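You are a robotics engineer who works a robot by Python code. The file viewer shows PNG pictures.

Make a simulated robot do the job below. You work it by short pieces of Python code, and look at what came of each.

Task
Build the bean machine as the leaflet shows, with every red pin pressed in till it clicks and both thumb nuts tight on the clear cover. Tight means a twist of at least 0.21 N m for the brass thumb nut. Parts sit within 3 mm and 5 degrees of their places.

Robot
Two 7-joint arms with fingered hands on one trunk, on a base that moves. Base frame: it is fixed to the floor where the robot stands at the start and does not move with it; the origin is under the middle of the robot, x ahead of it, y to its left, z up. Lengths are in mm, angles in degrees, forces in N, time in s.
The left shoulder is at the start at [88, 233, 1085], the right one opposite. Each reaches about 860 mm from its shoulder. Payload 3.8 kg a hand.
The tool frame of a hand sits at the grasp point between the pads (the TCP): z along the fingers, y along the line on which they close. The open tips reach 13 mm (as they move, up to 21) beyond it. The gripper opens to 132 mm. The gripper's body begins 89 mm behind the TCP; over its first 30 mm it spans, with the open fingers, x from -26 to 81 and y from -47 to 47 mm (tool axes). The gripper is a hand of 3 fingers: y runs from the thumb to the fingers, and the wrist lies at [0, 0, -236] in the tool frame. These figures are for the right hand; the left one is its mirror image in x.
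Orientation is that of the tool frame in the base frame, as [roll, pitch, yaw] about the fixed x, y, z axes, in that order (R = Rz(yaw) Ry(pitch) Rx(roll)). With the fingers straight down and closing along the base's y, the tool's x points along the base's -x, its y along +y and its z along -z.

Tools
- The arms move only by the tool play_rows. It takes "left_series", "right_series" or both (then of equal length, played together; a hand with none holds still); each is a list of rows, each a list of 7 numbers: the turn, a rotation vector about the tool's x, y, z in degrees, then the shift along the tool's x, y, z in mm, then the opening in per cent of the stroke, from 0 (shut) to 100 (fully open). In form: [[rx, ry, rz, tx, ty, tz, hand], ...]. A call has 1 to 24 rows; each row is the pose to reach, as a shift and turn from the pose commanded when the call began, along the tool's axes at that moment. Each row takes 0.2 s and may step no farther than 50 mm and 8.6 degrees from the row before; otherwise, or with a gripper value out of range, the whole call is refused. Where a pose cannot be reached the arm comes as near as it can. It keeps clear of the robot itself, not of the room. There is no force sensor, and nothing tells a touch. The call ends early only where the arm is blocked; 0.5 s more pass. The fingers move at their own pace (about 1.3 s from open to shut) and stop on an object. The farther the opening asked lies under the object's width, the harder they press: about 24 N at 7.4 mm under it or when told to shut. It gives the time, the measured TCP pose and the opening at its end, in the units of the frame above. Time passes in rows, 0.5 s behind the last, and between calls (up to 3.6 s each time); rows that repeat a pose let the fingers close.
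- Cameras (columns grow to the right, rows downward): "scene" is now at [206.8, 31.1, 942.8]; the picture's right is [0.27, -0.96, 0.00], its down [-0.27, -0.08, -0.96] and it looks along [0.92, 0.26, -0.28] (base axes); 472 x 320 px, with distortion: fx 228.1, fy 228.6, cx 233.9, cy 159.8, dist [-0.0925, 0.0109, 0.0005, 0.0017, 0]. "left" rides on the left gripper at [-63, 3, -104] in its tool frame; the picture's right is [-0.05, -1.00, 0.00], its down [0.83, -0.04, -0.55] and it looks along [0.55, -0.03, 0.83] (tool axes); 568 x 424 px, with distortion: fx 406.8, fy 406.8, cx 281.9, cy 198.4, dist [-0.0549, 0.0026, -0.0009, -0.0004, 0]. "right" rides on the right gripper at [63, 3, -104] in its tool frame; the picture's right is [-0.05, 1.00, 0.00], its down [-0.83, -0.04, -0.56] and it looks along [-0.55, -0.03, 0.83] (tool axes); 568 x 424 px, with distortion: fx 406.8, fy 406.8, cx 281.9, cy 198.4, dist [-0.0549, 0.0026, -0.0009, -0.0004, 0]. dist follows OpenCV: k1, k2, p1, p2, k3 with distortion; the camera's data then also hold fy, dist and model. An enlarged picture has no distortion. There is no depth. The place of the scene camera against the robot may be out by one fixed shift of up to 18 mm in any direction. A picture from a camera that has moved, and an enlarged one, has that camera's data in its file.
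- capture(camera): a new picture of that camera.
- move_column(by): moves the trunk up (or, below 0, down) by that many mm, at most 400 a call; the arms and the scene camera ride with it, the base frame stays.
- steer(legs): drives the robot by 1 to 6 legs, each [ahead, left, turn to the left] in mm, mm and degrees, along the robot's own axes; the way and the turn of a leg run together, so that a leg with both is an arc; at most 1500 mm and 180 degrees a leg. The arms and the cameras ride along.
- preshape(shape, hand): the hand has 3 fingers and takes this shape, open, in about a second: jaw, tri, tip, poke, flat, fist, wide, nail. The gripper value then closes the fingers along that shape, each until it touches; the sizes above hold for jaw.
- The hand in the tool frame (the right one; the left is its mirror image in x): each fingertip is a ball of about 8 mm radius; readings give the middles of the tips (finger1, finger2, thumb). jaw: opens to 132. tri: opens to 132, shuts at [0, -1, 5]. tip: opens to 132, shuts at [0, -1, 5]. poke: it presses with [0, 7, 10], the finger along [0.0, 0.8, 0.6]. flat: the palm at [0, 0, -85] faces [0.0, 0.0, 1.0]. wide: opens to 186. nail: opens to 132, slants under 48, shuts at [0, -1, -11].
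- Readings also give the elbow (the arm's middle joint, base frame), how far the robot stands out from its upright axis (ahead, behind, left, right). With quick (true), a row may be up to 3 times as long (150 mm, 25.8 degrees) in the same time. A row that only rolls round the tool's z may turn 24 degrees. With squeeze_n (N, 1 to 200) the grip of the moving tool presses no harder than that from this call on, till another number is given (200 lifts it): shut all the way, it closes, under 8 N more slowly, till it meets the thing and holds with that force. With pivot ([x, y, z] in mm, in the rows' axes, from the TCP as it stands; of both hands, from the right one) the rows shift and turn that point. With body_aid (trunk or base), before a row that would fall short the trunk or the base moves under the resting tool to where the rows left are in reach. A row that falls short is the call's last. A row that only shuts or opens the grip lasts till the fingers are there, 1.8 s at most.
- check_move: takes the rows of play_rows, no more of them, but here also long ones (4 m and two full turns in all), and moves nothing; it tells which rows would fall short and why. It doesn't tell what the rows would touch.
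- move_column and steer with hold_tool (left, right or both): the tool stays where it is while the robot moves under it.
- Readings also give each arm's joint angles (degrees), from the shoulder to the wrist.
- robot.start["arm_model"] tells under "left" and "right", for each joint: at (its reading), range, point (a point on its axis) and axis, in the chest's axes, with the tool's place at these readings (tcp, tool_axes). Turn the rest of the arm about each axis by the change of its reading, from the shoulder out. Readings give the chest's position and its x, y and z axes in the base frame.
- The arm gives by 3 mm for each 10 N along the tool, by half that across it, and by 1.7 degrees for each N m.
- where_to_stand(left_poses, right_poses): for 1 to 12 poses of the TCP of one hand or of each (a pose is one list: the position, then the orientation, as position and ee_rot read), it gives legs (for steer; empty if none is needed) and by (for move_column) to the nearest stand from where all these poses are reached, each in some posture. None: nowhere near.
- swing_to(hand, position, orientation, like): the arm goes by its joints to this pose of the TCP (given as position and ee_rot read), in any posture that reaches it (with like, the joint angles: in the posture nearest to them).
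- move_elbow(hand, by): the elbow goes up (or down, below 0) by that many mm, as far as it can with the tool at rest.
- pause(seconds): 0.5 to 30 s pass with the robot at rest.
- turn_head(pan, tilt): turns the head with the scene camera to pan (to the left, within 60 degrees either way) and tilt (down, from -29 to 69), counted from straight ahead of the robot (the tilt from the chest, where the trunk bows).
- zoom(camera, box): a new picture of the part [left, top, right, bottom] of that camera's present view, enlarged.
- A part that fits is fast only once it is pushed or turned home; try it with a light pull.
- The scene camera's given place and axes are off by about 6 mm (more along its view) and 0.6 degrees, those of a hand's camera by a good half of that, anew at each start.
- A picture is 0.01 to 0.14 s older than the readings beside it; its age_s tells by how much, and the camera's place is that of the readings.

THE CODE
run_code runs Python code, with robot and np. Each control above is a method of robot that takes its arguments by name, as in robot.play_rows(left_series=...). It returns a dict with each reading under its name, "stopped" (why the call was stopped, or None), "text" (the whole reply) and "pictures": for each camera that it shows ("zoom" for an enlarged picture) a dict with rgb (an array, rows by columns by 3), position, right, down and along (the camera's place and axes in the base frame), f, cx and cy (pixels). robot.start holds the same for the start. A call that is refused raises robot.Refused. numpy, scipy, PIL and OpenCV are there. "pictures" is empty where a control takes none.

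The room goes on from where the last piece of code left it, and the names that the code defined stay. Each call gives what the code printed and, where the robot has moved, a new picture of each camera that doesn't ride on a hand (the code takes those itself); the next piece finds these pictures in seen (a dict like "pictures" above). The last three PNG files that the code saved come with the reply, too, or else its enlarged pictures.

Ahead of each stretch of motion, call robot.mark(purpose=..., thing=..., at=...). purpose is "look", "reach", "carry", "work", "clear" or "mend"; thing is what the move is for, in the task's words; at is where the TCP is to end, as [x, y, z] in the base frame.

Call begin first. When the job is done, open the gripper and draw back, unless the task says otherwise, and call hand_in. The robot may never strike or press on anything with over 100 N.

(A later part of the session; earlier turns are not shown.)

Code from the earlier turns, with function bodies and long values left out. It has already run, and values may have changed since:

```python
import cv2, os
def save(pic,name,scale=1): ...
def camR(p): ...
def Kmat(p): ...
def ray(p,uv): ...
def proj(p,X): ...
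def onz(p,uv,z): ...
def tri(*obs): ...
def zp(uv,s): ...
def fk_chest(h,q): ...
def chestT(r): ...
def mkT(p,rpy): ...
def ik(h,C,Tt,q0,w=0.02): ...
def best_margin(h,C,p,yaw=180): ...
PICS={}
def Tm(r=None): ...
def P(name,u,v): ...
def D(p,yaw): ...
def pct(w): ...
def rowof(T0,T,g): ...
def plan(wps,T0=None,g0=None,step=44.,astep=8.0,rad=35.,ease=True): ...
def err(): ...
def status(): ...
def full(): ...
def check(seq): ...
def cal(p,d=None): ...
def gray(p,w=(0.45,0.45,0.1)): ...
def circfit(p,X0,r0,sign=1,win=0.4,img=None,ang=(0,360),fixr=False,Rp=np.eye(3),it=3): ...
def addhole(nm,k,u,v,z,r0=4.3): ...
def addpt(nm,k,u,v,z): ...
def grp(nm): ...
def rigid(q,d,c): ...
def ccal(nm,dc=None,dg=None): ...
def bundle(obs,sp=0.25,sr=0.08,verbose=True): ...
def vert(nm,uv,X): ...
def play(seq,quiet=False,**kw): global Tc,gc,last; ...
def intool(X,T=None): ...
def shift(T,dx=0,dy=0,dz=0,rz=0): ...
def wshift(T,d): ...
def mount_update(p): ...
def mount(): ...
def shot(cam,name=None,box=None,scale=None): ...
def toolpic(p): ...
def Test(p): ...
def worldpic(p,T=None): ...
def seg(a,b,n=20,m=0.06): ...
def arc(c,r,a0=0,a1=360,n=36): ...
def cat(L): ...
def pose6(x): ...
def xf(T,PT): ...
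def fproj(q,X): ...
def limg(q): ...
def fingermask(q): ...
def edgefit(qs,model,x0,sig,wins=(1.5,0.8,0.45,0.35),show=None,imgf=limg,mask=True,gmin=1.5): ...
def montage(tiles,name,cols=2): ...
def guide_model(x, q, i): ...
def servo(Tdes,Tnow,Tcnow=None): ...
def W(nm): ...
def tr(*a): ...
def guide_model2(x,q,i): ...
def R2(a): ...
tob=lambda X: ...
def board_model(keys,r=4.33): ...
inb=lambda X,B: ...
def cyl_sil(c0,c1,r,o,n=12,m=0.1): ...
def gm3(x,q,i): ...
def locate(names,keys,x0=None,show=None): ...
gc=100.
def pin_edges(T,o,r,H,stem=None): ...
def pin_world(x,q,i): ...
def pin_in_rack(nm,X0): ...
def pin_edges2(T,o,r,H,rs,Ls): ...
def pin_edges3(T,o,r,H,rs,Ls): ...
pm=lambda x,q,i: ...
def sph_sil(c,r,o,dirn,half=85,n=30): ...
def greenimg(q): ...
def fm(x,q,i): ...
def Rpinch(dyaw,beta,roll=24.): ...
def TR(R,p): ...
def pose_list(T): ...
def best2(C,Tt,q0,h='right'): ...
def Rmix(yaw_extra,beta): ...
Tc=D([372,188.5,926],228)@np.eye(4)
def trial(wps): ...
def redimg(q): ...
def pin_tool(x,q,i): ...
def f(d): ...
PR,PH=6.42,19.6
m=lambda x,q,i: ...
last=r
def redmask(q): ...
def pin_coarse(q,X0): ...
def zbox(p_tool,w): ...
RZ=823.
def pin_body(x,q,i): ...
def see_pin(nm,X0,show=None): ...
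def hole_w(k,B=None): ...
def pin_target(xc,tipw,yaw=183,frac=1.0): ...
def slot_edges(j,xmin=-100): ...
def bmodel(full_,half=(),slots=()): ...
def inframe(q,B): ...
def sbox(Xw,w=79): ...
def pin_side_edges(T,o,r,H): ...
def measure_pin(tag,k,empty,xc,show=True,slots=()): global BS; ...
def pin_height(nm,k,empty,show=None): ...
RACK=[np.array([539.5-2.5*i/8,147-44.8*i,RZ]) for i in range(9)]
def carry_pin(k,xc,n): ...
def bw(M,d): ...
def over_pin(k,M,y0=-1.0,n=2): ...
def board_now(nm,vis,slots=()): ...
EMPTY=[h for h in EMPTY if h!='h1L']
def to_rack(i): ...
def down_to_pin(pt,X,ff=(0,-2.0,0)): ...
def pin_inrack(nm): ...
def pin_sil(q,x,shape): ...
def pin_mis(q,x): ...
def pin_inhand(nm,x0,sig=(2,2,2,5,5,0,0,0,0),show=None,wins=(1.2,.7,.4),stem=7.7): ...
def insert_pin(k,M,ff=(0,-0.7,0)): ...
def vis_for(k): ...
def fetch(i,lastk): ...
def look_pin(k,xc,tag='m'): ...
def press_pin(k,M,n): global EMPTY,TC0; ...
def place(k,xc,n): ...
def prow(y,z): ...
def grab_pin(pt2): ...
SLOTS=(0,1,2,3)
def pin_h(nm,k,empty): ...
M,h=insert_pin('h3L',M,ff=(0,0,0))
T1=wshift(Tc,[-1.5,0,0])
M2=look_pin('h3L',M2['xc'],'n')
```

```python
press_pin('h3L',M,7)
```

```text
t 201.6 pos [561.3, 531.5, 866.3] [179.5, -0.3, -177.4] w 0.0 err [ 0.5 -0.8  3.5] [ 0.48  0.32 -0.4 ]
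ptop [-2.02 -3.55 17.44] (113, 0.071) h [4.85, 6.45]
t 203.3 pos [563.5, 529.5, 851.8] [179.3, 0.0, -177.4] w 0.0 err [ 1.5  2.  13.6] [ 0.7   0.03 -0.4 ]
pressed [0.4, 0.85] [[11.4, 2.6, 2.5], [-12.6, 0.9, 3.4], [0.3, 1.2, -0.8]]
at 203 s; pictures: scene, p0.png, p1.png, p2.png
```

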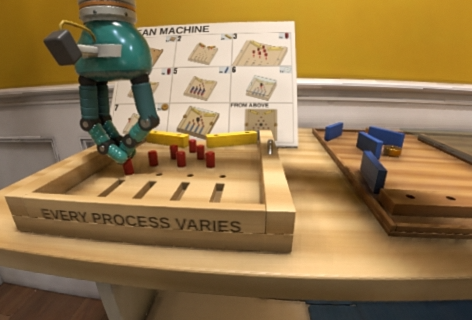

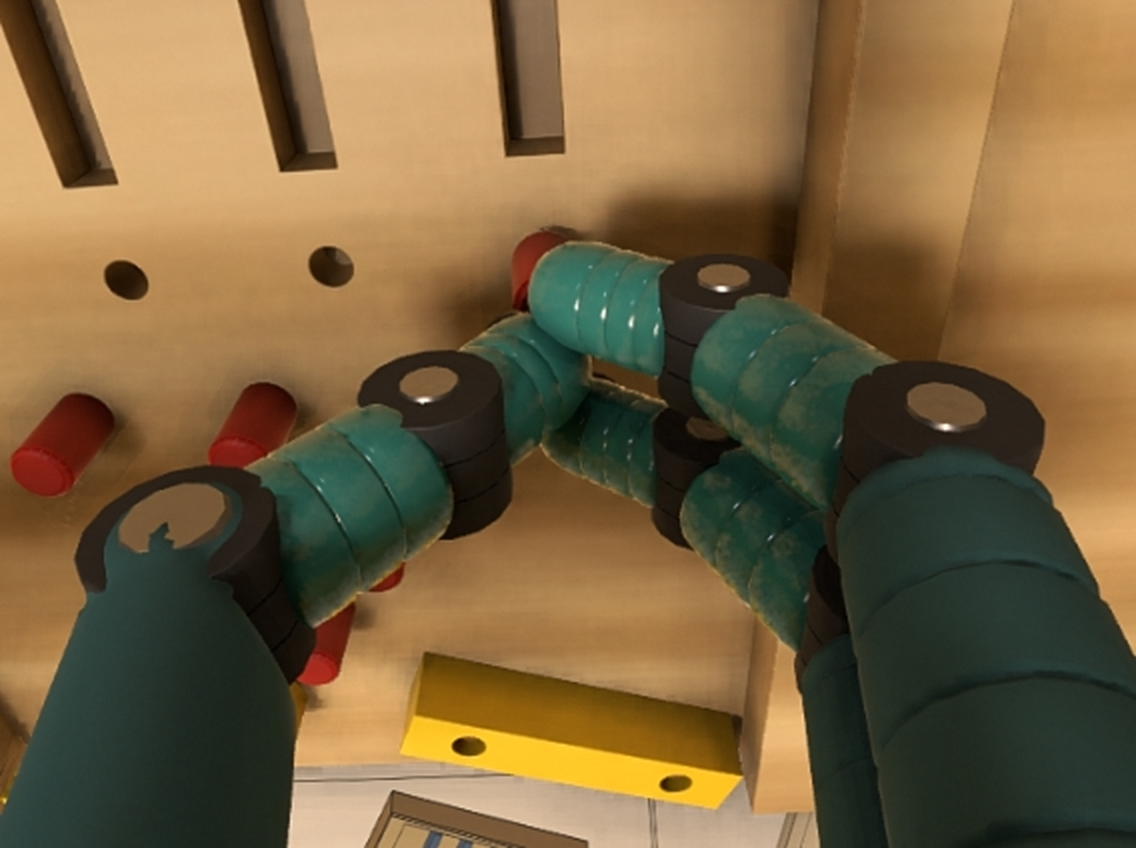

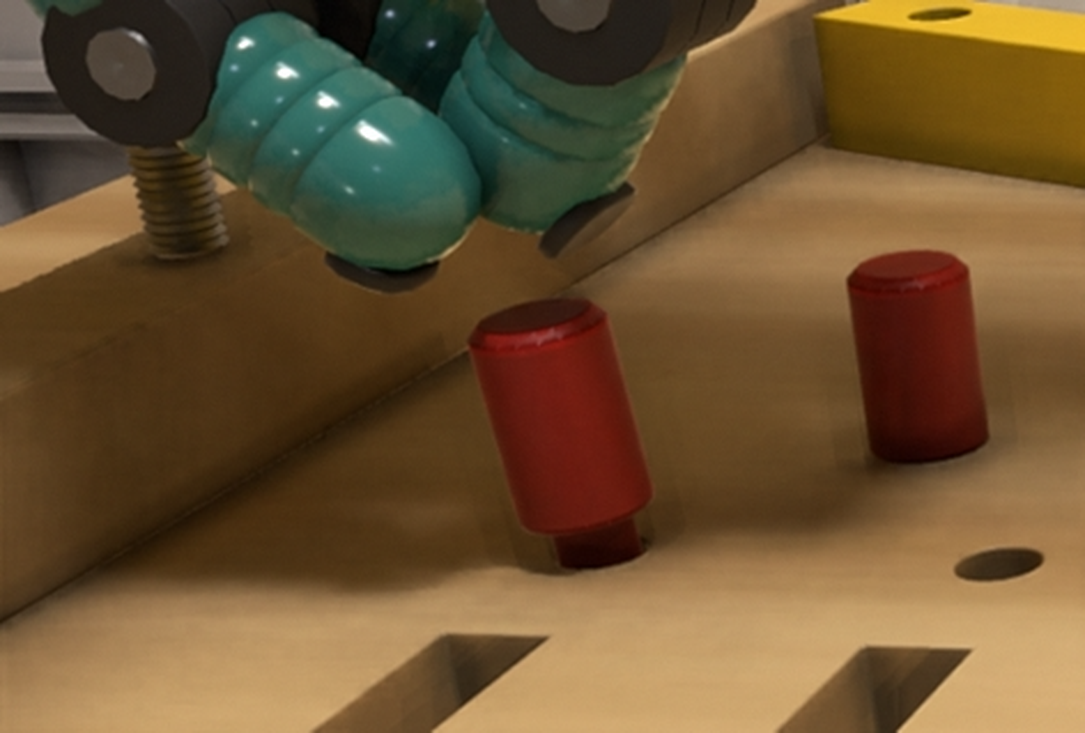

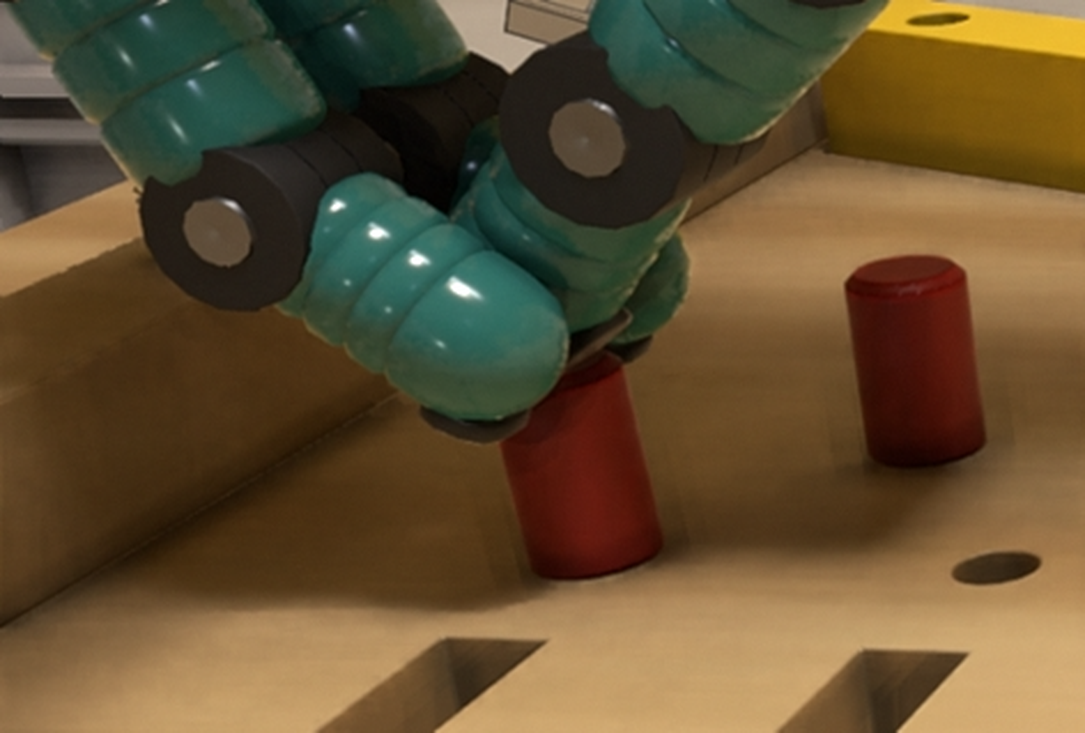

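```python
play([prow(3.0,18.5)])
shot('scene','p2',sbox(hole_w('h3L')+[0,0,22]));print('pressed',pin_h('p2','h3L',EMPTY))
PINCH=np.array([-7.9,0.2,17.])
def grab_pin(pt2):
    d=pt2-PINCH;d=np.sign(d)*np.maximum(0,abs(d)-[0.6,0.3,0.7])
    T0=shift(Tc,*d)
    play([(T0,pct(17)),(T0,pct(13)),(T0,pct(4.5))],squeeze_n=5)
    shot('right','c',[215,120,355,240])
    xc,sd,inf=pin_inhand('c',[-7.5,0,17,0,0,0],sig=(2,2,.7,5,5,0,0,0,0),stem=0.2);xc[8]=7.7;print('gripped',xc[:5],inf)
    return xc,inf
xc=fetch(6,'h3L')
```

```text
t 204.0 pos [561.7, 527.1, 849.8] [179.2, 0.0, -177.4] w 0.0 err [-0.4  1.3 11.6] [ 0.8   0.04 -0.4 ]
pressed [0.3, 0.5]
t 207.8 pos [526.7, -122.3, 874.2] [179.6, -0.1, -177.4] w 20.8 err [-4.9 -0.5 -2.8] [ 0.39  0.12 -0.4 ]
a pin [ 537.02 -123.84  822.4 ] tool [-10.09  -1.65  51.99] fill 0.96 (102, 0.035)
last pin [0.5, 0.3]
t 208.9 pos [530.8, -122.4, 841.9] [179.7, -0.1, -177.4] w 20.8 err [-3.2  1.9 -0.1] [ 0.29  0.11 -0.4 ]
b pin [ 537.68 -123.86  822.97] tool [-7.21 -0.98 18.94] fill 0.94 (102, 0.031)
t 210.6 pos [530.8, -124.1, 840.2] [179.7, -0.1, -177.4] w 8.5 err [-3.1  1.1 -0.6] [ 0.29  0.11 -0.4 ]
gripped [-6.92  0.06 16.85  2.72  0.99] (47, 0.029, 1373)
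at 211 s; pictures: scene, q.png, b.png, c.png
```

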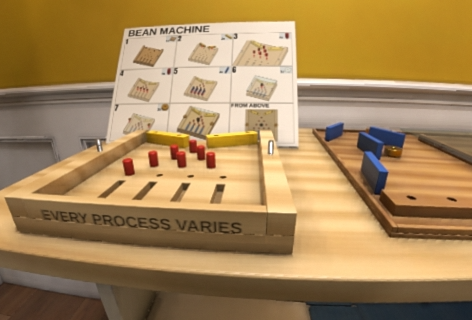

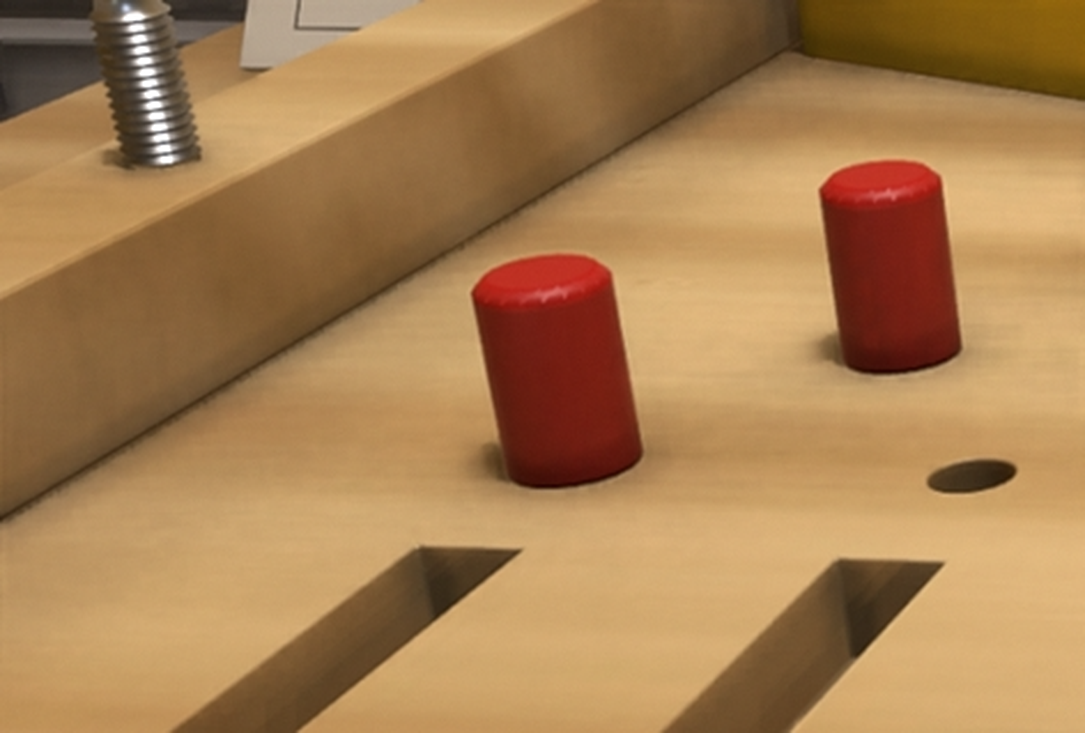

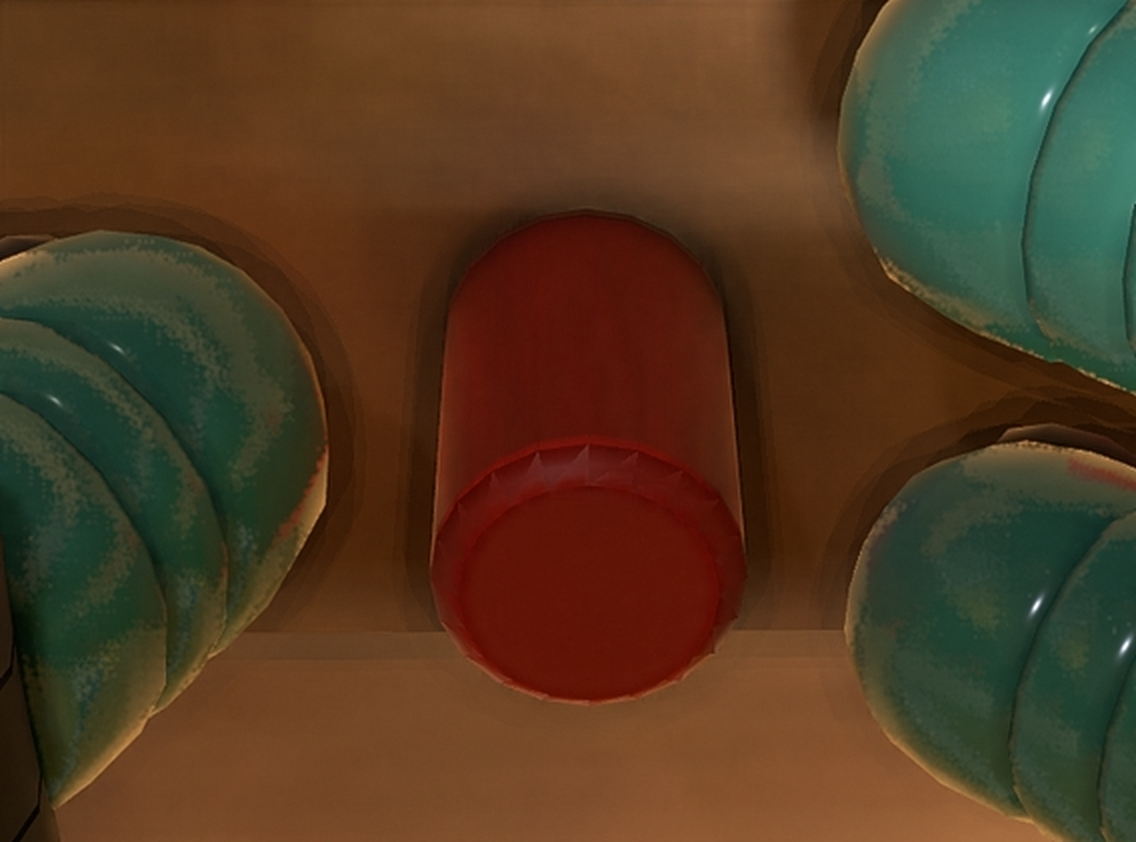

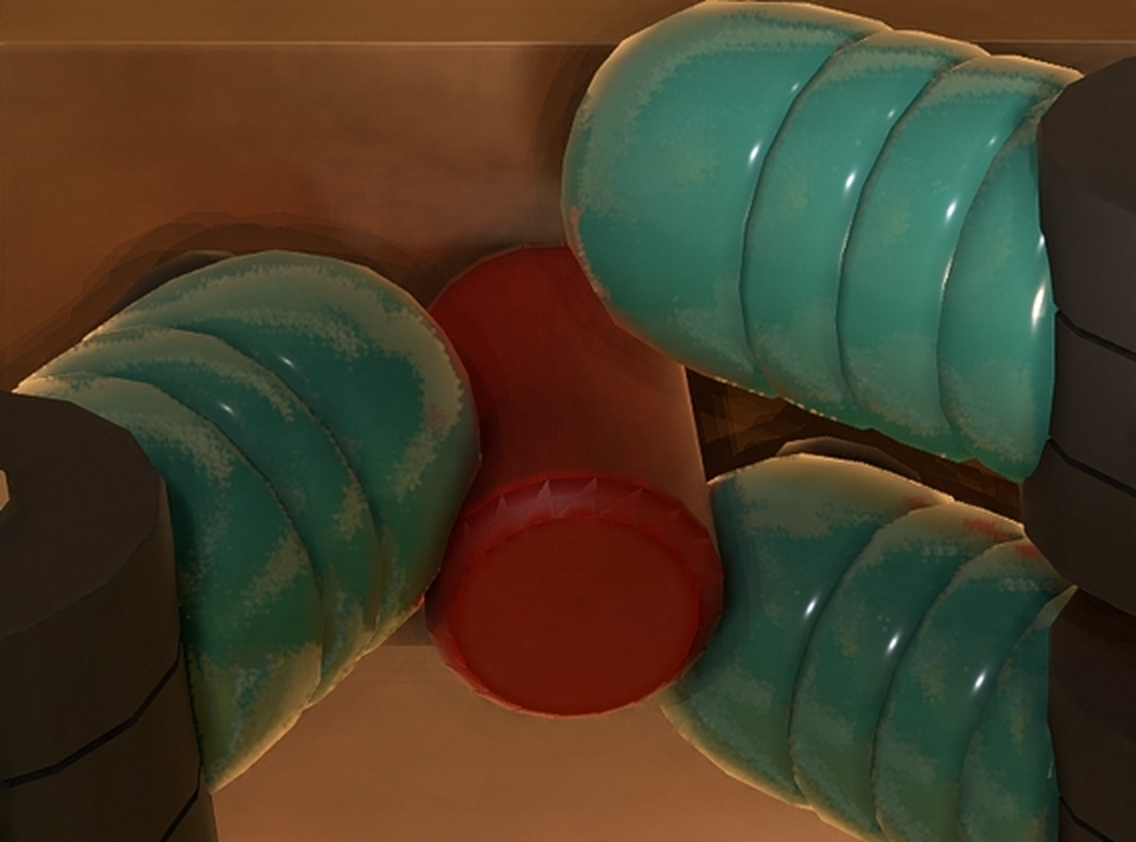

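```python
_prow=prow
def prow(y,z): return _prow(y+0.8*np.clip((z-9)/9,0,1),z)
place('h3ML',xc,8)
```

```text
t 215.0 pos [558.0, 488.4, 857.6] [177.0, 1.0, -177.3] w 8.4 err [-0.2  3.3  1.2] [ 0.28  0.01 -0.25]
m board [599.69 466.87 821.16   0.02  -0.06   2.82] (168, 0.071) scene [598.89 466.42 822.35  -0.02   0.05   2.77] (108, 0.077) 
 pin [-6.89 -0.42 16.62  3.52  1.11] (48, 0.042, 1319) tip hand [-1.12  2.33 10.9 ] joint [-1.04  2.36 10.42] (90, 0.048) tilt [-0.92 -0.39]
t 215.8 pos [558.3, 485.4, 851.0] [176.8, 1.1, -177.3] w 8.4 err [-1.1  3.   2.7] [ 0.49 -0.08 -0.24]
m board [598.49 467.16 821.59  -0.01  -0.05   2.86] (154, 0.077) scene [598.69 466.3  822.41  -0.02  -0.01   2.78] (107, 0.066) 
 pin [-6.75 -0.28 16.57  2.69  1.56] (51, 0.035, 1403) tip hand [-0.32 -0.83  3.63] joint [-0.06 -1.05  3.2 ] (87, 0.062) tilt [-0.73 -0.08]
t 216.8 pos [559.2, 483.1, 843.1] [176.6, 1.2, -177.3] w 8.5 err [-0.2  0.4  5.5] [ 0.69 -0.17 -0.24]
in [7.2, 5.05] 5.506285466050485
t 219.3 pos [564.4, 489.3, 865.1] [179.5, -0.1, -177.4] w 0.1 err [0.2 1.1 2.2] [ 0.49  0.12 -0.4 ]
ptop [-0.27 -2.94 17.12] (127, 0.066) h [7.1, 4.65]
t 221.1 pos [563.7, 486.9, 850.4] [178.9, 0.2, -177.3] w 0.1 err [-0.1  3.8 11.8] [ 1.11 -0.15 -0.3 ]
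pressed [0.5, 0.3] [[11.2, 2.1, 2.8], [-12.2, 3.5, 3.0], [0.2, 2.5, -1.1]]
at 221 s; pictures: scene, p0.png, p1.png, p2.png
```

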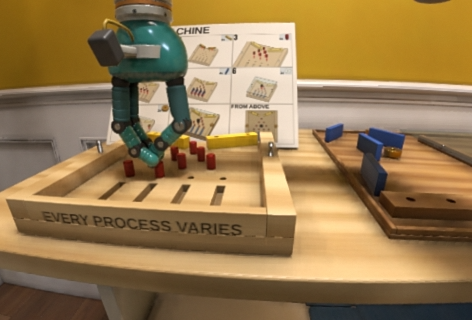

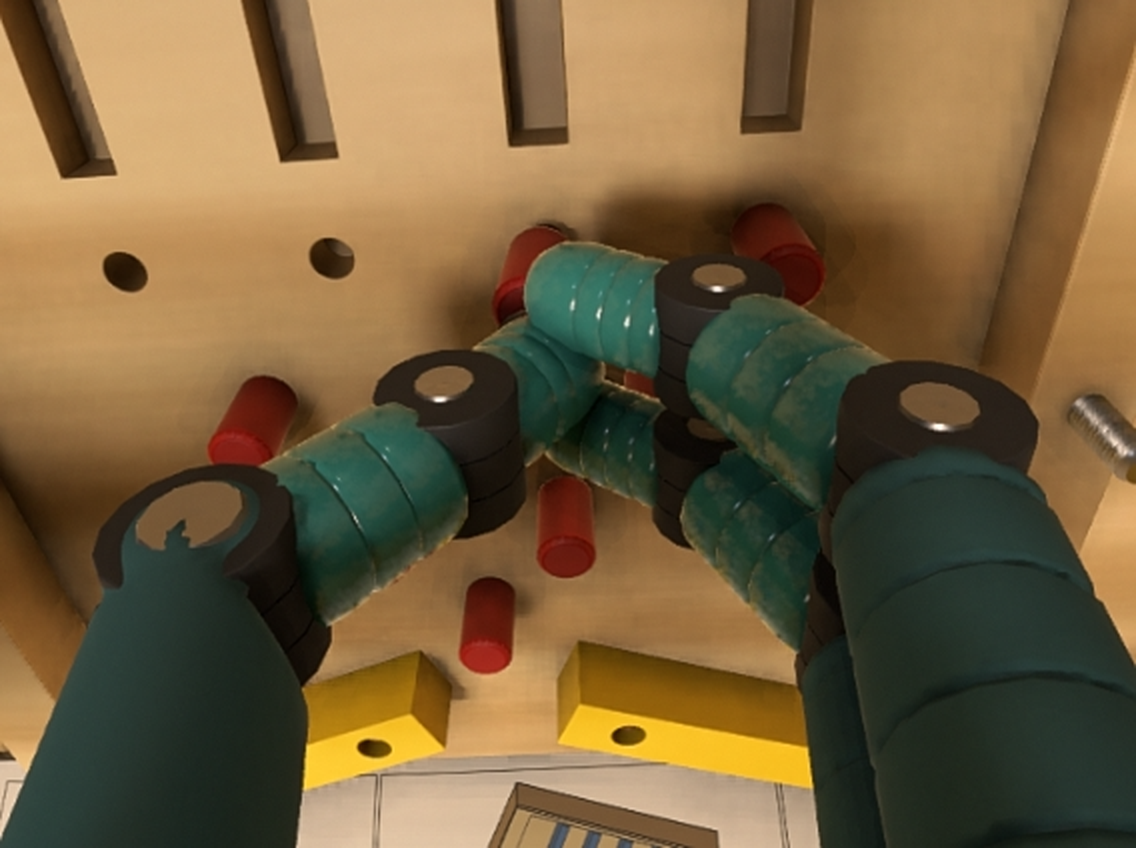

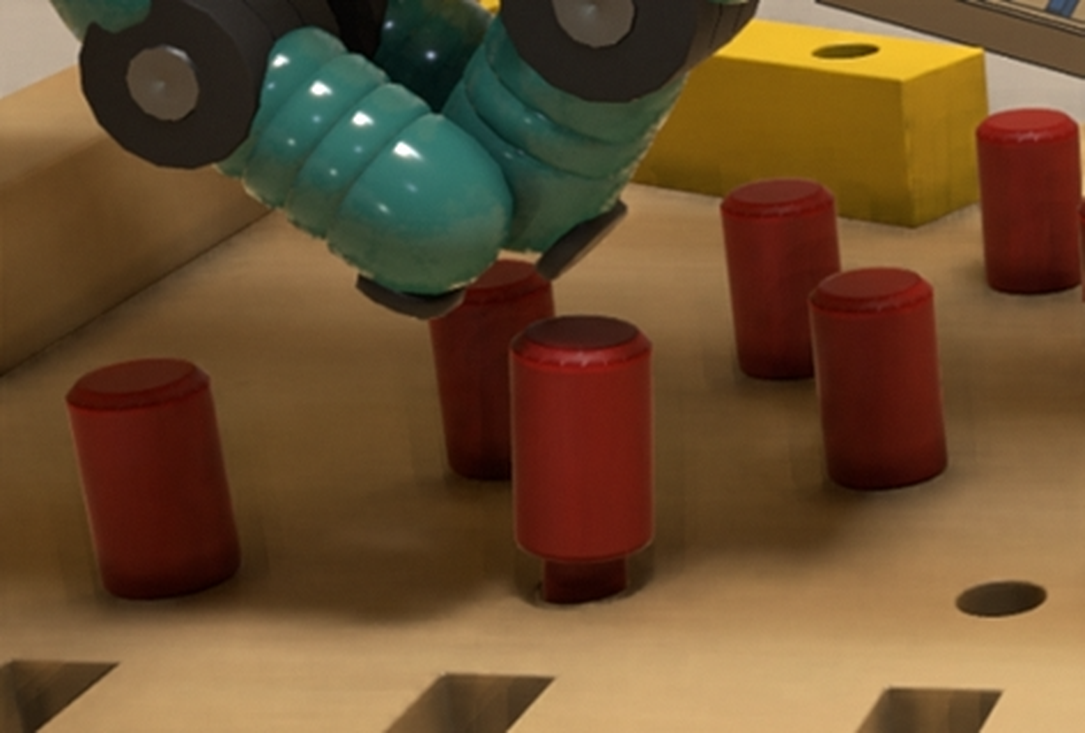

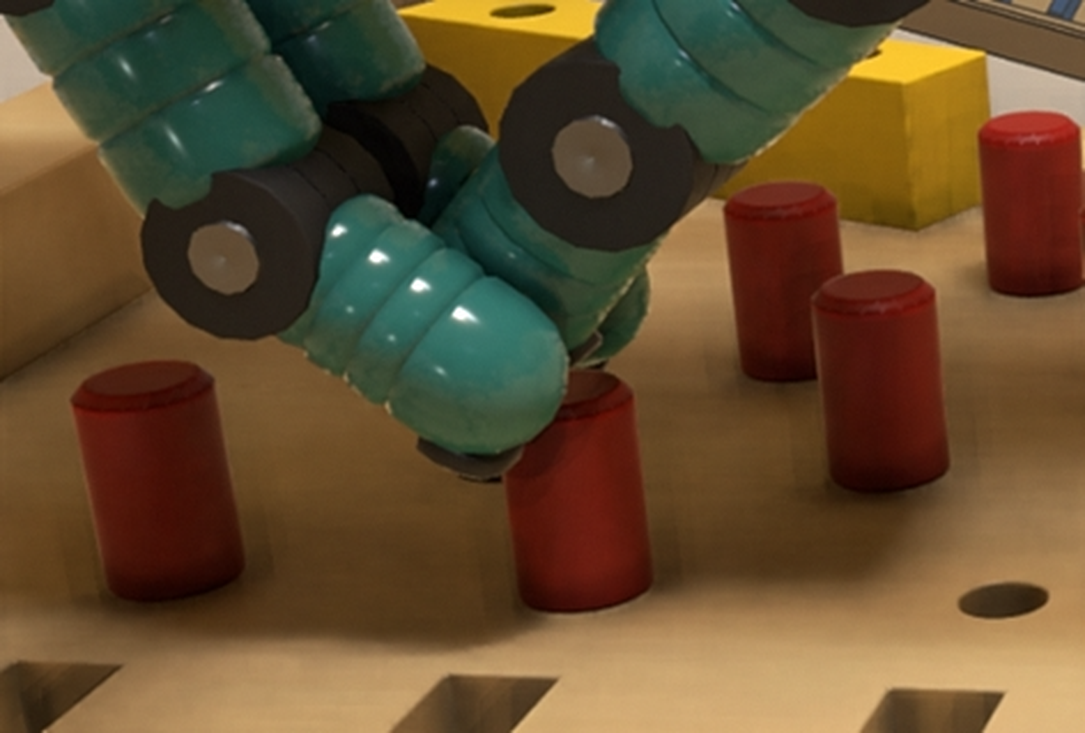

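```python
RACK[7]=np.array([537.2,-168.7,RZ]);RACK[8]=np.array([536.8,-213.5,RZ])
def fetch(i,lastk):
    X,pt,s,inf=to_rack(i)
    shot('right','cov%d'%i)
    shot('scene','q',sbox(hole_w(lastk)+[0,0,12]));print('last pin',pin_h('q',lastk,EMPTY))
    assert s>0.8 and inf[0]>80 and np.linalg.norm(X-RACK[i])<4
    X2,pt2,s,inf=down_to_pin(pt,X,ff=(0.5,-0.8,0.7))
    assert s>0.8 and inf[0]>80 and np.linalg.norm(pt2-PINCH)<3.5
    xc,inf=grab_pin(pt2)
    assert np.linalg.norm(xc[:3]-PINCH)<2.5 and max(abs(xc[3:5]))<7
    return xc
OFF=np.array([-0.5,0.8,2.5])
xc=fetch(7,'h3ML')
place('h3MR',xc,9)
```

```text
t 225.1 pos [527.5, -167.2, 873.3] [179.5, -0.1, -177.3] w 20.3 err [-3.7  1.5 -3.7] [ 0.49  0.12 -0.3 ]
a pin [ 537.36 -167.98  822.47] tool [-9.82 -1.82 50.93] fill 0.96 (102, 0.035)
last pin [0.6, 0.35]
t 226.1 pos [529.8, -170.2, 839.9] [179.5, 0.0, -177.4] w 20.3 err [-3.   1.2 -2.5] [ 0.5   0.02 -0.4 ]
b pin [ 537.49 -168.68  822.71] tool [-7.6   1.31 17.18] fill 0.95 (102, 0.039)
t 228.0 pos [530.0, -169.1, 839.2] [179.5, 0.0, -177.3] w 8.7 err [-2.7  1.5 -3.2] [ 0.5   0.02 -0.3 ]
gripped [-7.19 -0.01 16.93  3.34  1.85] (42, 0.036, 1046)
t 232.5 pos [559.1, 442.8, 857.9] [176.2, 1.9, -177.4] w 8.0 err [-1.4  1.1  0.8] [ 0.46 -0.03 -0.28]
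m board [599.31 467.08 822.47  -0.01   0.02   2.92] (126, 0.109) scene [599.14 466.64 822.12   0.01  -0.04   2.87] (105, 0.064) 
 pin [-7.41 -0.49 16.82  3.98  1.01] (42, 0.035, 1301) tip hand [-1.06 -0.82 10.55] joint [-0.78 -0.75  9.61] (74, 0.044) tilt [-0.21 -0.07]
t 233.2 pos [561.1, 442.2, 851.7] [176.0, 2.0, -177.3] w 8.0 err [-0.2  0.2  1.9] [ 0.66 -0.12 -0.17]
m board [599.01 466.36 822.1   -0.02   0.02   2.95] (124, 0.108) scene [599.14 466.63 822.3    0.03  -0.14   2.86] (106, 0.057) 
 pin [-7.4  -0.48 16.71  3.95  0.7 ] (41, 0.037, 1340) tip hand [ 0.45 -0.61  4.31] joint [ 0.74 -0.57  3.51] (73, 0.054) tilt [0.42 0.07]
t 234.3 pos [560.8, 443.0, 844.1] [175.9, 2.2, -177.4] w 8.2 err [0.3 1.2 5.4] [ 0.77 -0.32 -0.27]
in [7.3, 6.15] 5.358473518507708
t 237.0 pos [564.7, 448.4, 866.8] [179.3, 0.0, -177.3] w 0.0 err [-1.8  0.8  3.1] [ 0.7   0.03 -0.3 ]
ptop [-1.56 -3.93 18.67] (102, 0.073) h [7.3, 5.95]
t 238.7 pos [565.8, 444.9, 850.0] [178.8, 0.2, -177.3] w 0.0 err [-1.6  3.3 12.2] [ 1.21 -0.14 -0.3 ]
pressed [0.55, 0.35] [[12.6, 1.9, 3.0], [-11.9, 2.2, 2.7], [0.4, 2.2, -1.6]]
at 239 s; pictures: scene, p0.png, p1.png, p2.png
```

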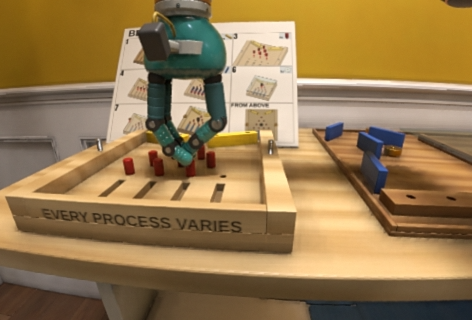

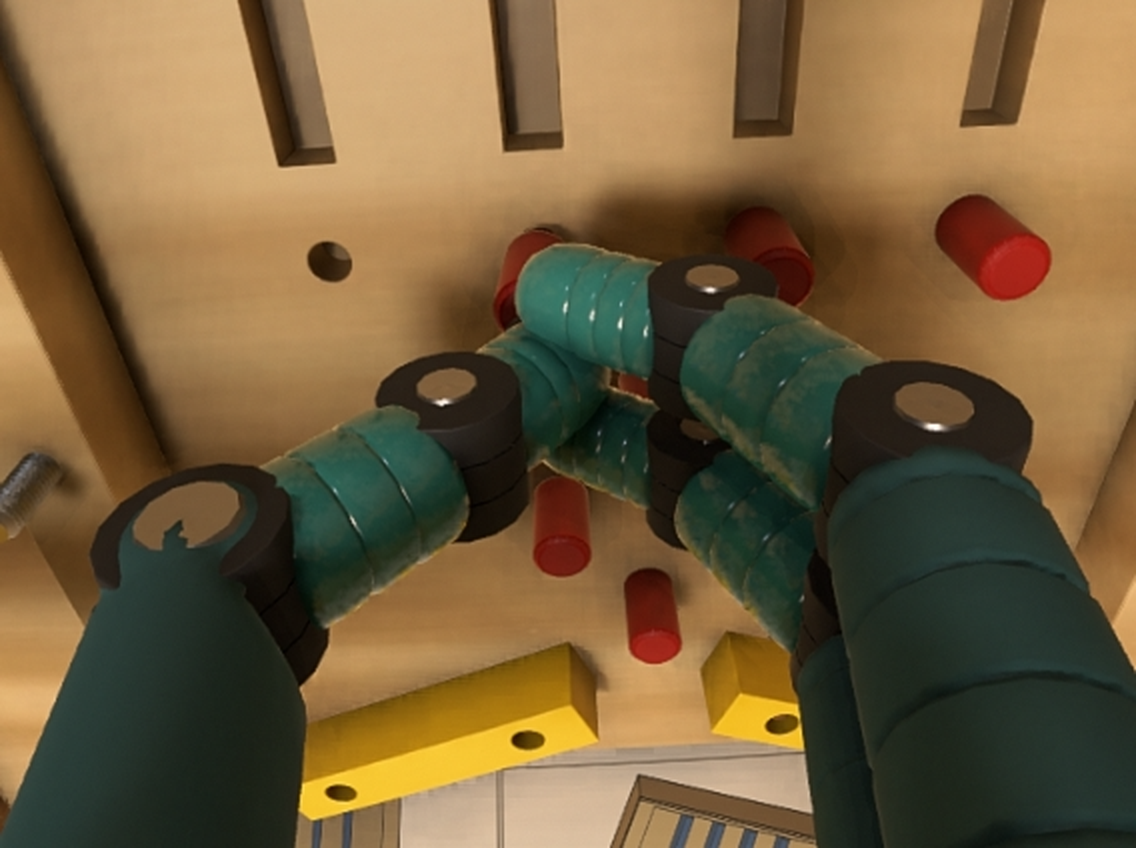

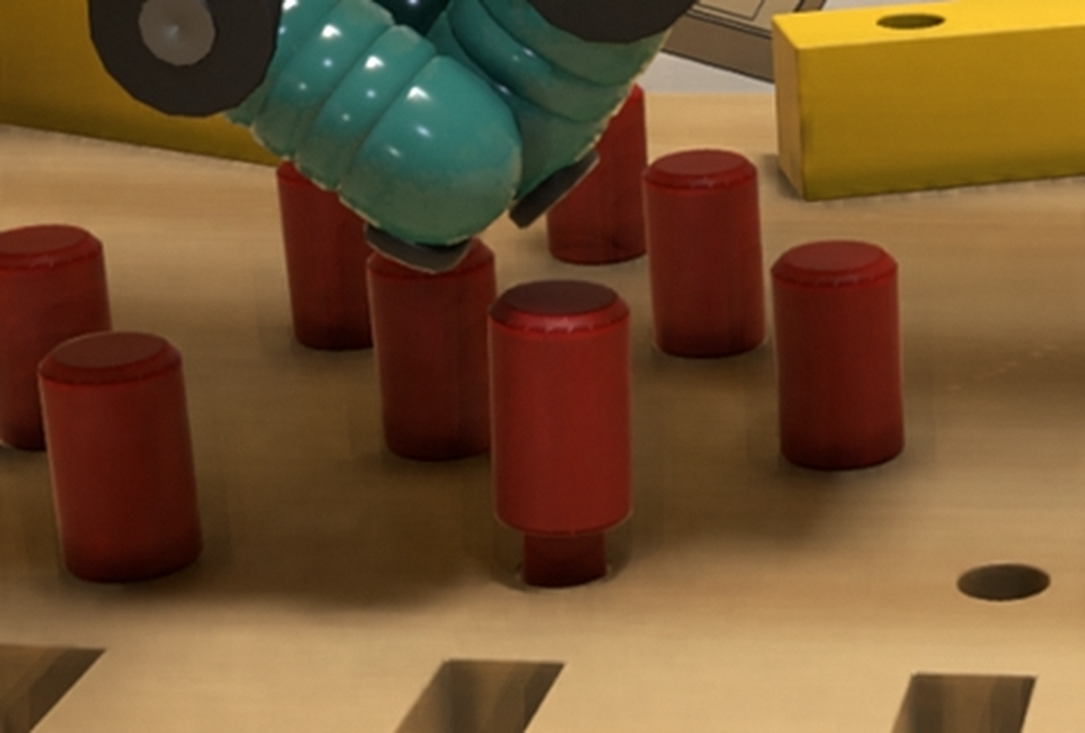

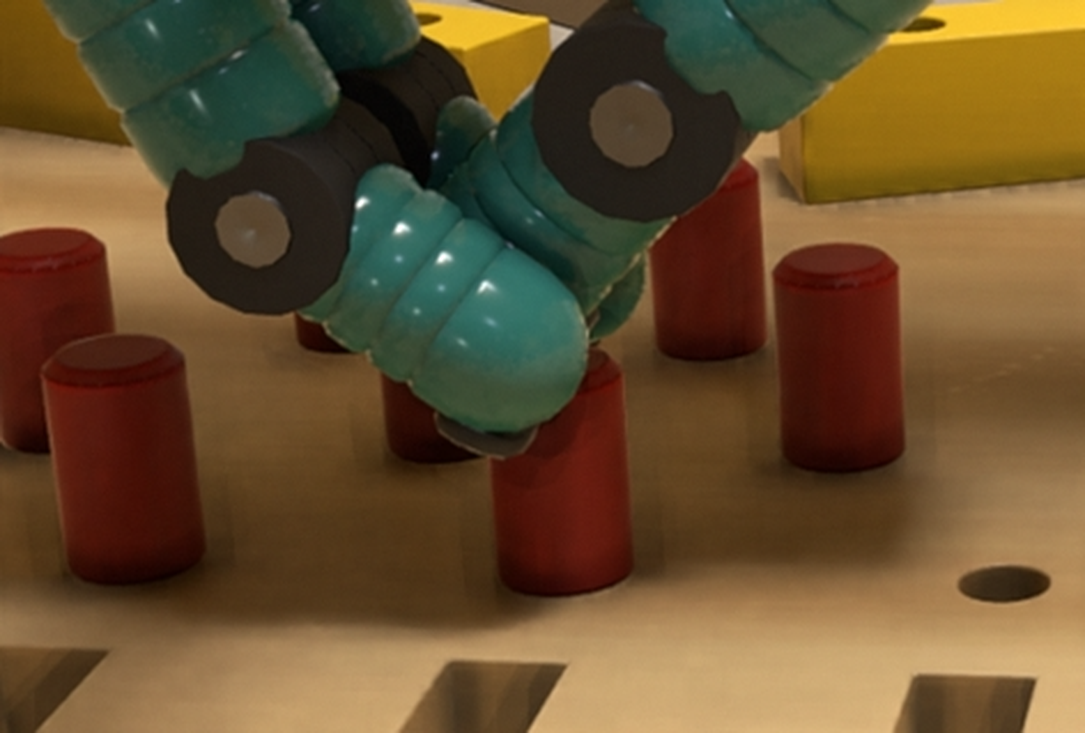

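```python
xc=fetch(8,'h3MR')
place('h3R',xc,10)
```

```text
t 242.6 pos [527.2, -213.1, 876.0] [179.5, 0.0, -177.3] w 20.1 err [-3.6  0.4 -1. ] [ 0.5   0.02 -0.3 ]
a pin [ 536.49 -214.33  822.97] tool [-9.26 -1.51 52.96] fill 0.96 (102, 0.039)
last pin [0.55, 0.3]
t 243.7 pos [529.3, -215.6, 838.2] [179.6, 0.1, -177.3] w 20.1 err [-2.5  0.4 -2.1] [ 0.4  -0.08 -0.3 ]
b pin [ 536.98 -214.32  822.73] tool [-8.23  1.56 15.48] fill 0.96 (102, 0.039)
t 245.2 pos [526.9, -214.9, 839.0] [179.5, 0.2, -177.5] w 8.6 err [-4.8  0.  -2.2] [ 0.51 -0.18 -0.5 ]
gripped [-9.17 -0.14 16.82  0.65  1.1 ] (70, 0.049, 1118)
t 249.7 pos [561.8, 400.4, 857.7] [178.9, 0.9, -177.3] w 5.5 err [ 1.  -0.1  0.7] [ 0.44  0.22 -0.28]
m board [599.48 467.01 821.91  -0.     0.     2.85] (70, 0.091) scene [598.74 466.62 822.43   0.01  -0.13   2.88] (60, 0.045) 
 pin [-8.94 -1.05 16.77  3.1   2.64] (50, 0.035, 1676) tip hand [ 0.22 -3.75 10.62] joint [ 0.37 -3.87 10.37] (77, 0.047) tilt [-1.85 -2.24]
t 250.4 pos [562.1, 404.0, 851.1] [178.8, 1.0, -177.2] w 5.5 err [1.8 0.  2.1] [ 0.55  0.13 -0.18]
m board [599.67 467.01 821.61  -0.04  -0.02   2.96] (91, 0.103) scene [598.4  466.47 822.63  -0.05  -0.19   2.95] (58, 0.03) 
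 pin [-9.03 -1.1  16.59  2.74  1.49] (48, 0.049, 1530) tip hand [ 0.51 -0.12  3.66] joint [ 0.58 -0.17  3.16] (81, 0.059) tilt [-1.41 -1.68]
t 251.7 pos [560.1, 403.4, 843.4] [178.8, 1.0, -177.2] w 5.2 err [0.4 0.1 5.1] [ 0.55  0.13 -0.18]
in [4.9, 8.25] 5.09172428860245
t 254.5 pos [567.6, 407.3, 867.8] [179.5, -0.1, -177.4] w 0.0 err [ 1.  -0.   4.2] [ 0.49  0.12 -0.4 ]
ptop [-3.45 -5.23 18.71] (59, 0.067) h [5.35, 6.75]
t 256.4 pos [567.8, 400.5, 850.6] [179.1, 0.2, -177.3] w 0.0 err [-1.7  0.4 13. ] [ 0.91 -0.15 -0.3 ]
pressed [0.05, 0.55] [[11.4, 2.0, 4.0], [-11.8, 2.3, 3.5], [0.6, 2.2, -1.1]]
at 256 s; pictures: scene, p0.png, p1.png, p2.png
```

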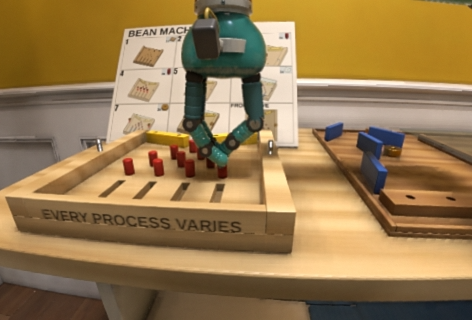

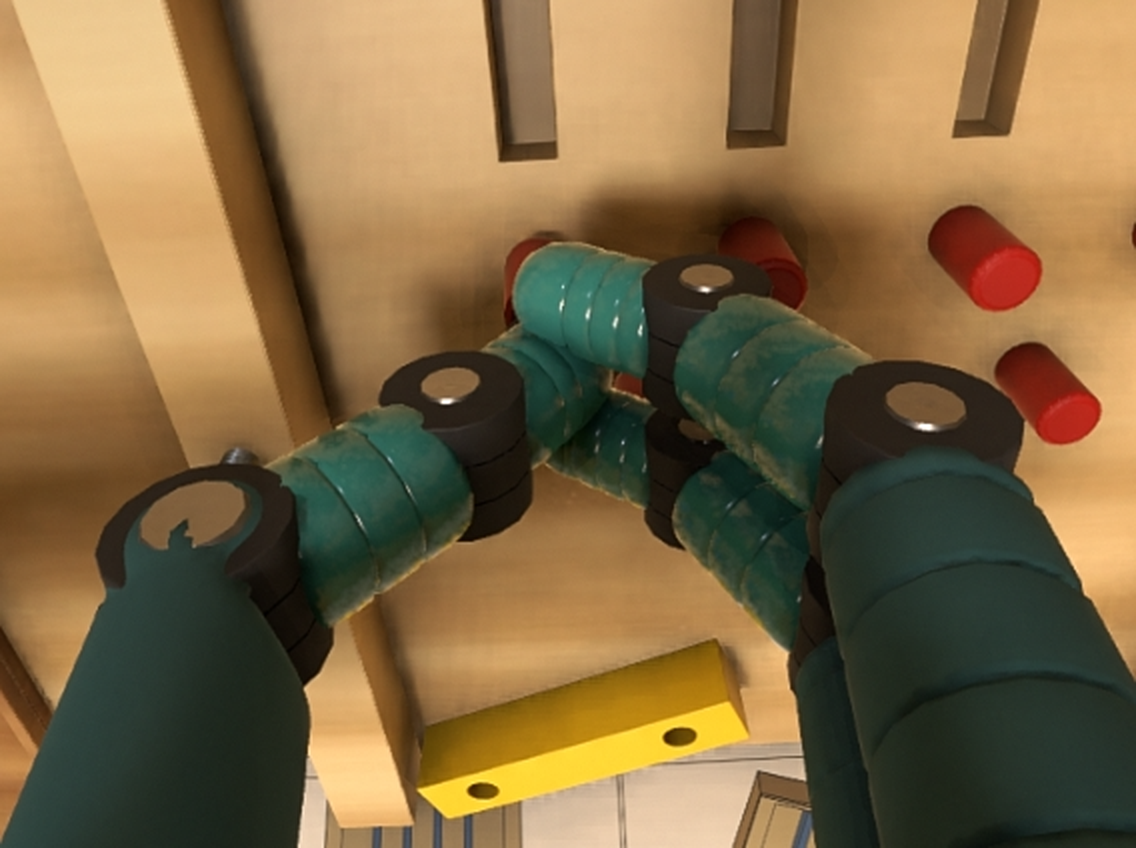

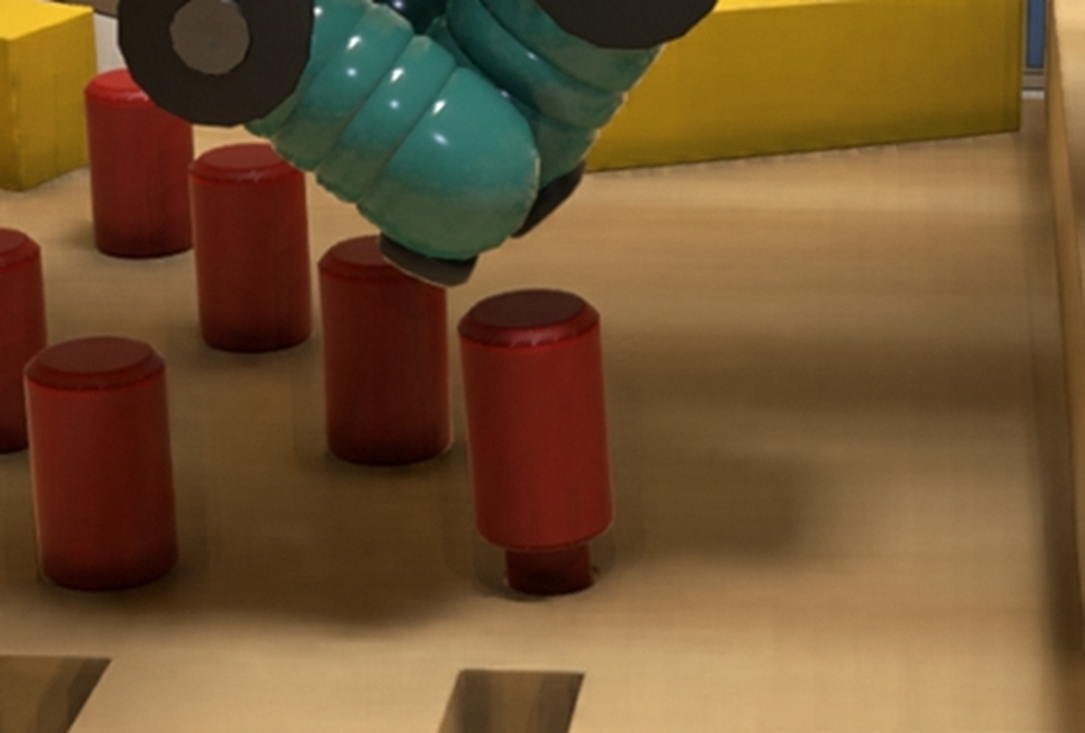

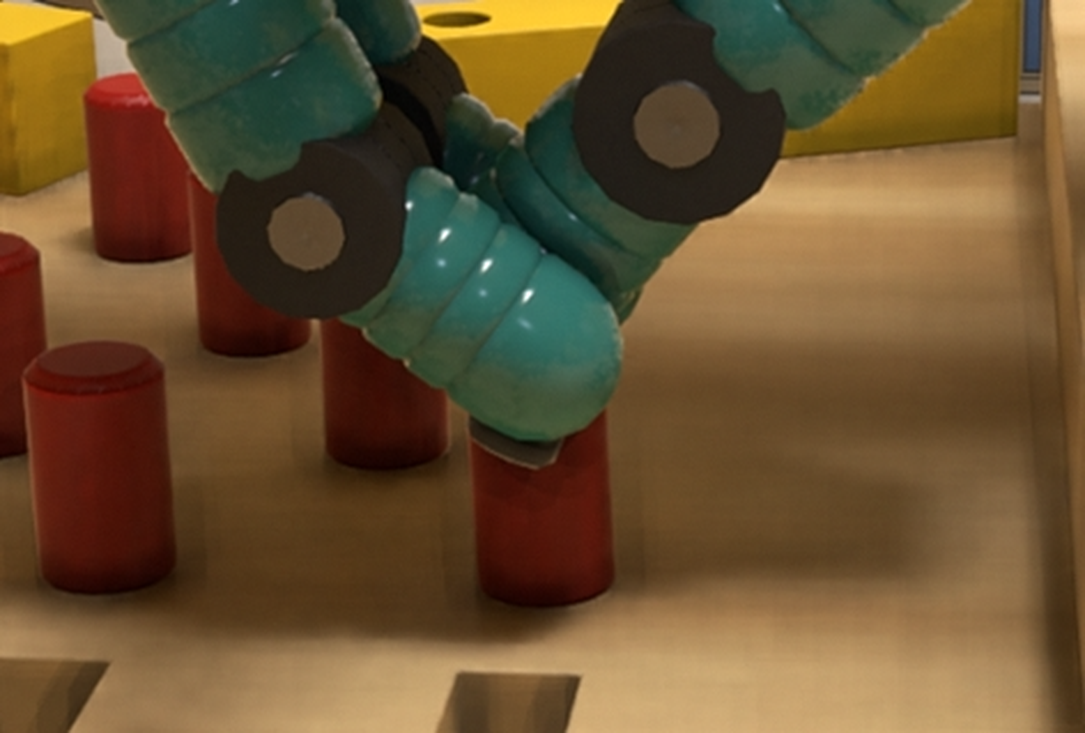

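```python
shot('scene','d1',[310,105,428,200])
shot('scene','d2',[345,140,424,200])
from PIL import Image
Image.fromarray(cv2.resize(PICS['cov8']['rgb'],None,fx=2,fy=2,interpolation=cv2.INTER_CUBIC)).save('cv.png')
print(list(PICS.keys()))
print(last['text'])
```

```text
['A1', 'A2', 'A3', 'A4', 'B0', 'C0', 'C1', 'R0', 'z5', 'z6', 'R1', 'C2', 'C3', 'C4', 'D0', 'D1', 'E0', 'F0', 'F1', 'F2', 'F3', 'F4', 'G0', 'G1', 'G2', 'G3', 'G4', 'G5', 'G6', 'G7', 'G8', 'G9', 'H0', 'H1', 'H2', 'H3', 'H4', 'H5', 'I0', 'J0', 'J1', 'J2', 'J3', 'J4', 'J5', 'K0', 'K1', 'K2', 'K3', 'K4', 'K5', 'K6', 'L0', 'L1', 'M0', 'M1', 'M2', 'M3', 'N0', 'N1', 'N2', 'N3', 'N4', 'N5', 'N6', 'N7', 'N8', 'N9', 'O0', 'O1', 'O2', 'O3', 'O4', 'O5', 'O6', 'P0', 'P1', 'P2', 'P3', 'P4', 'P5', 'P6', 'P7', 'P8', 'P9', 'P10', 'Q0', 'Q1', 'Q2', 'Q3', 'Q4', 'Q5', 'Q6', 'Q7', 'R2', 'R3', 'S0', 'S1', 'S2', 'S3', 'T0', 'T1', 'T2', 'T3', 'T4', 'T5', 'T6', 'T7', 'T8', 'T9', 'U0', 'U1', 'U2', 'U3', 's1', 'r1', 's0', 's2', 'r1z', 'r2', 'a', 'b', 'c', 'm0', 'm1', 'm2', 'n0', 'n1', 'n2', 'p0', 'p1', 'p2', 'q', 'cov7', 'cov8', 'd1', 'd2']
t: 256.4
left_position: [356.2, 719.4, 1097.2]
left_ee_rot: [180.0, 0.2, -160.0]
left_grip_width: 131.7
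left_shape: jaw
left_fingertips: [[-11.6, 73.9, 5.3], [11.6, 74.4, 4.5], [-0.1, -75.3, 4.5]]
left_joint angles: [124.1, 97.0, -57.1, 113.8, -57.6, 114.3, -35.2]
left_elbow: [124.7, 849.4, 1197.8]
right_position: [567.8, 400.5, 850.6]
right_ee_rot: [179.1, 0.2, -177.3]
right_grip_width: 0.0
right_shape: tri
right_fingertips: [[11.4, 2.0, 4.0], [-11.8, 2.3, 3.5], [0.6, 2.2, -1.1]]
right_joint angles: [102.2, 48.0, -64.4, 106.4, 86.5, -94.9, 7.4]
right_elbow: [593.9, 101.3, 1056.4]
right joints allow a turn about the tool's z of: [170.0, -180.0]
trunk travel left (down, up): [-379.0, 102.0]
robot x, y, heading: [104.2, 300.7, 20.0]
stands out: [510.0, 280.0, 583.0, 410.0]
chest position: [145.3, 309.9, 1078.2]
chest axes: [[0.8429, 0.3054, -0.4429], [-0.3406, 0.9402, 0.0], [0.4164, 0.1508, 0.8966]]
head pan, tilt: [-12.1, 20.0]
at 256 s; pictures: d1.png, d2.png, cv.png
```

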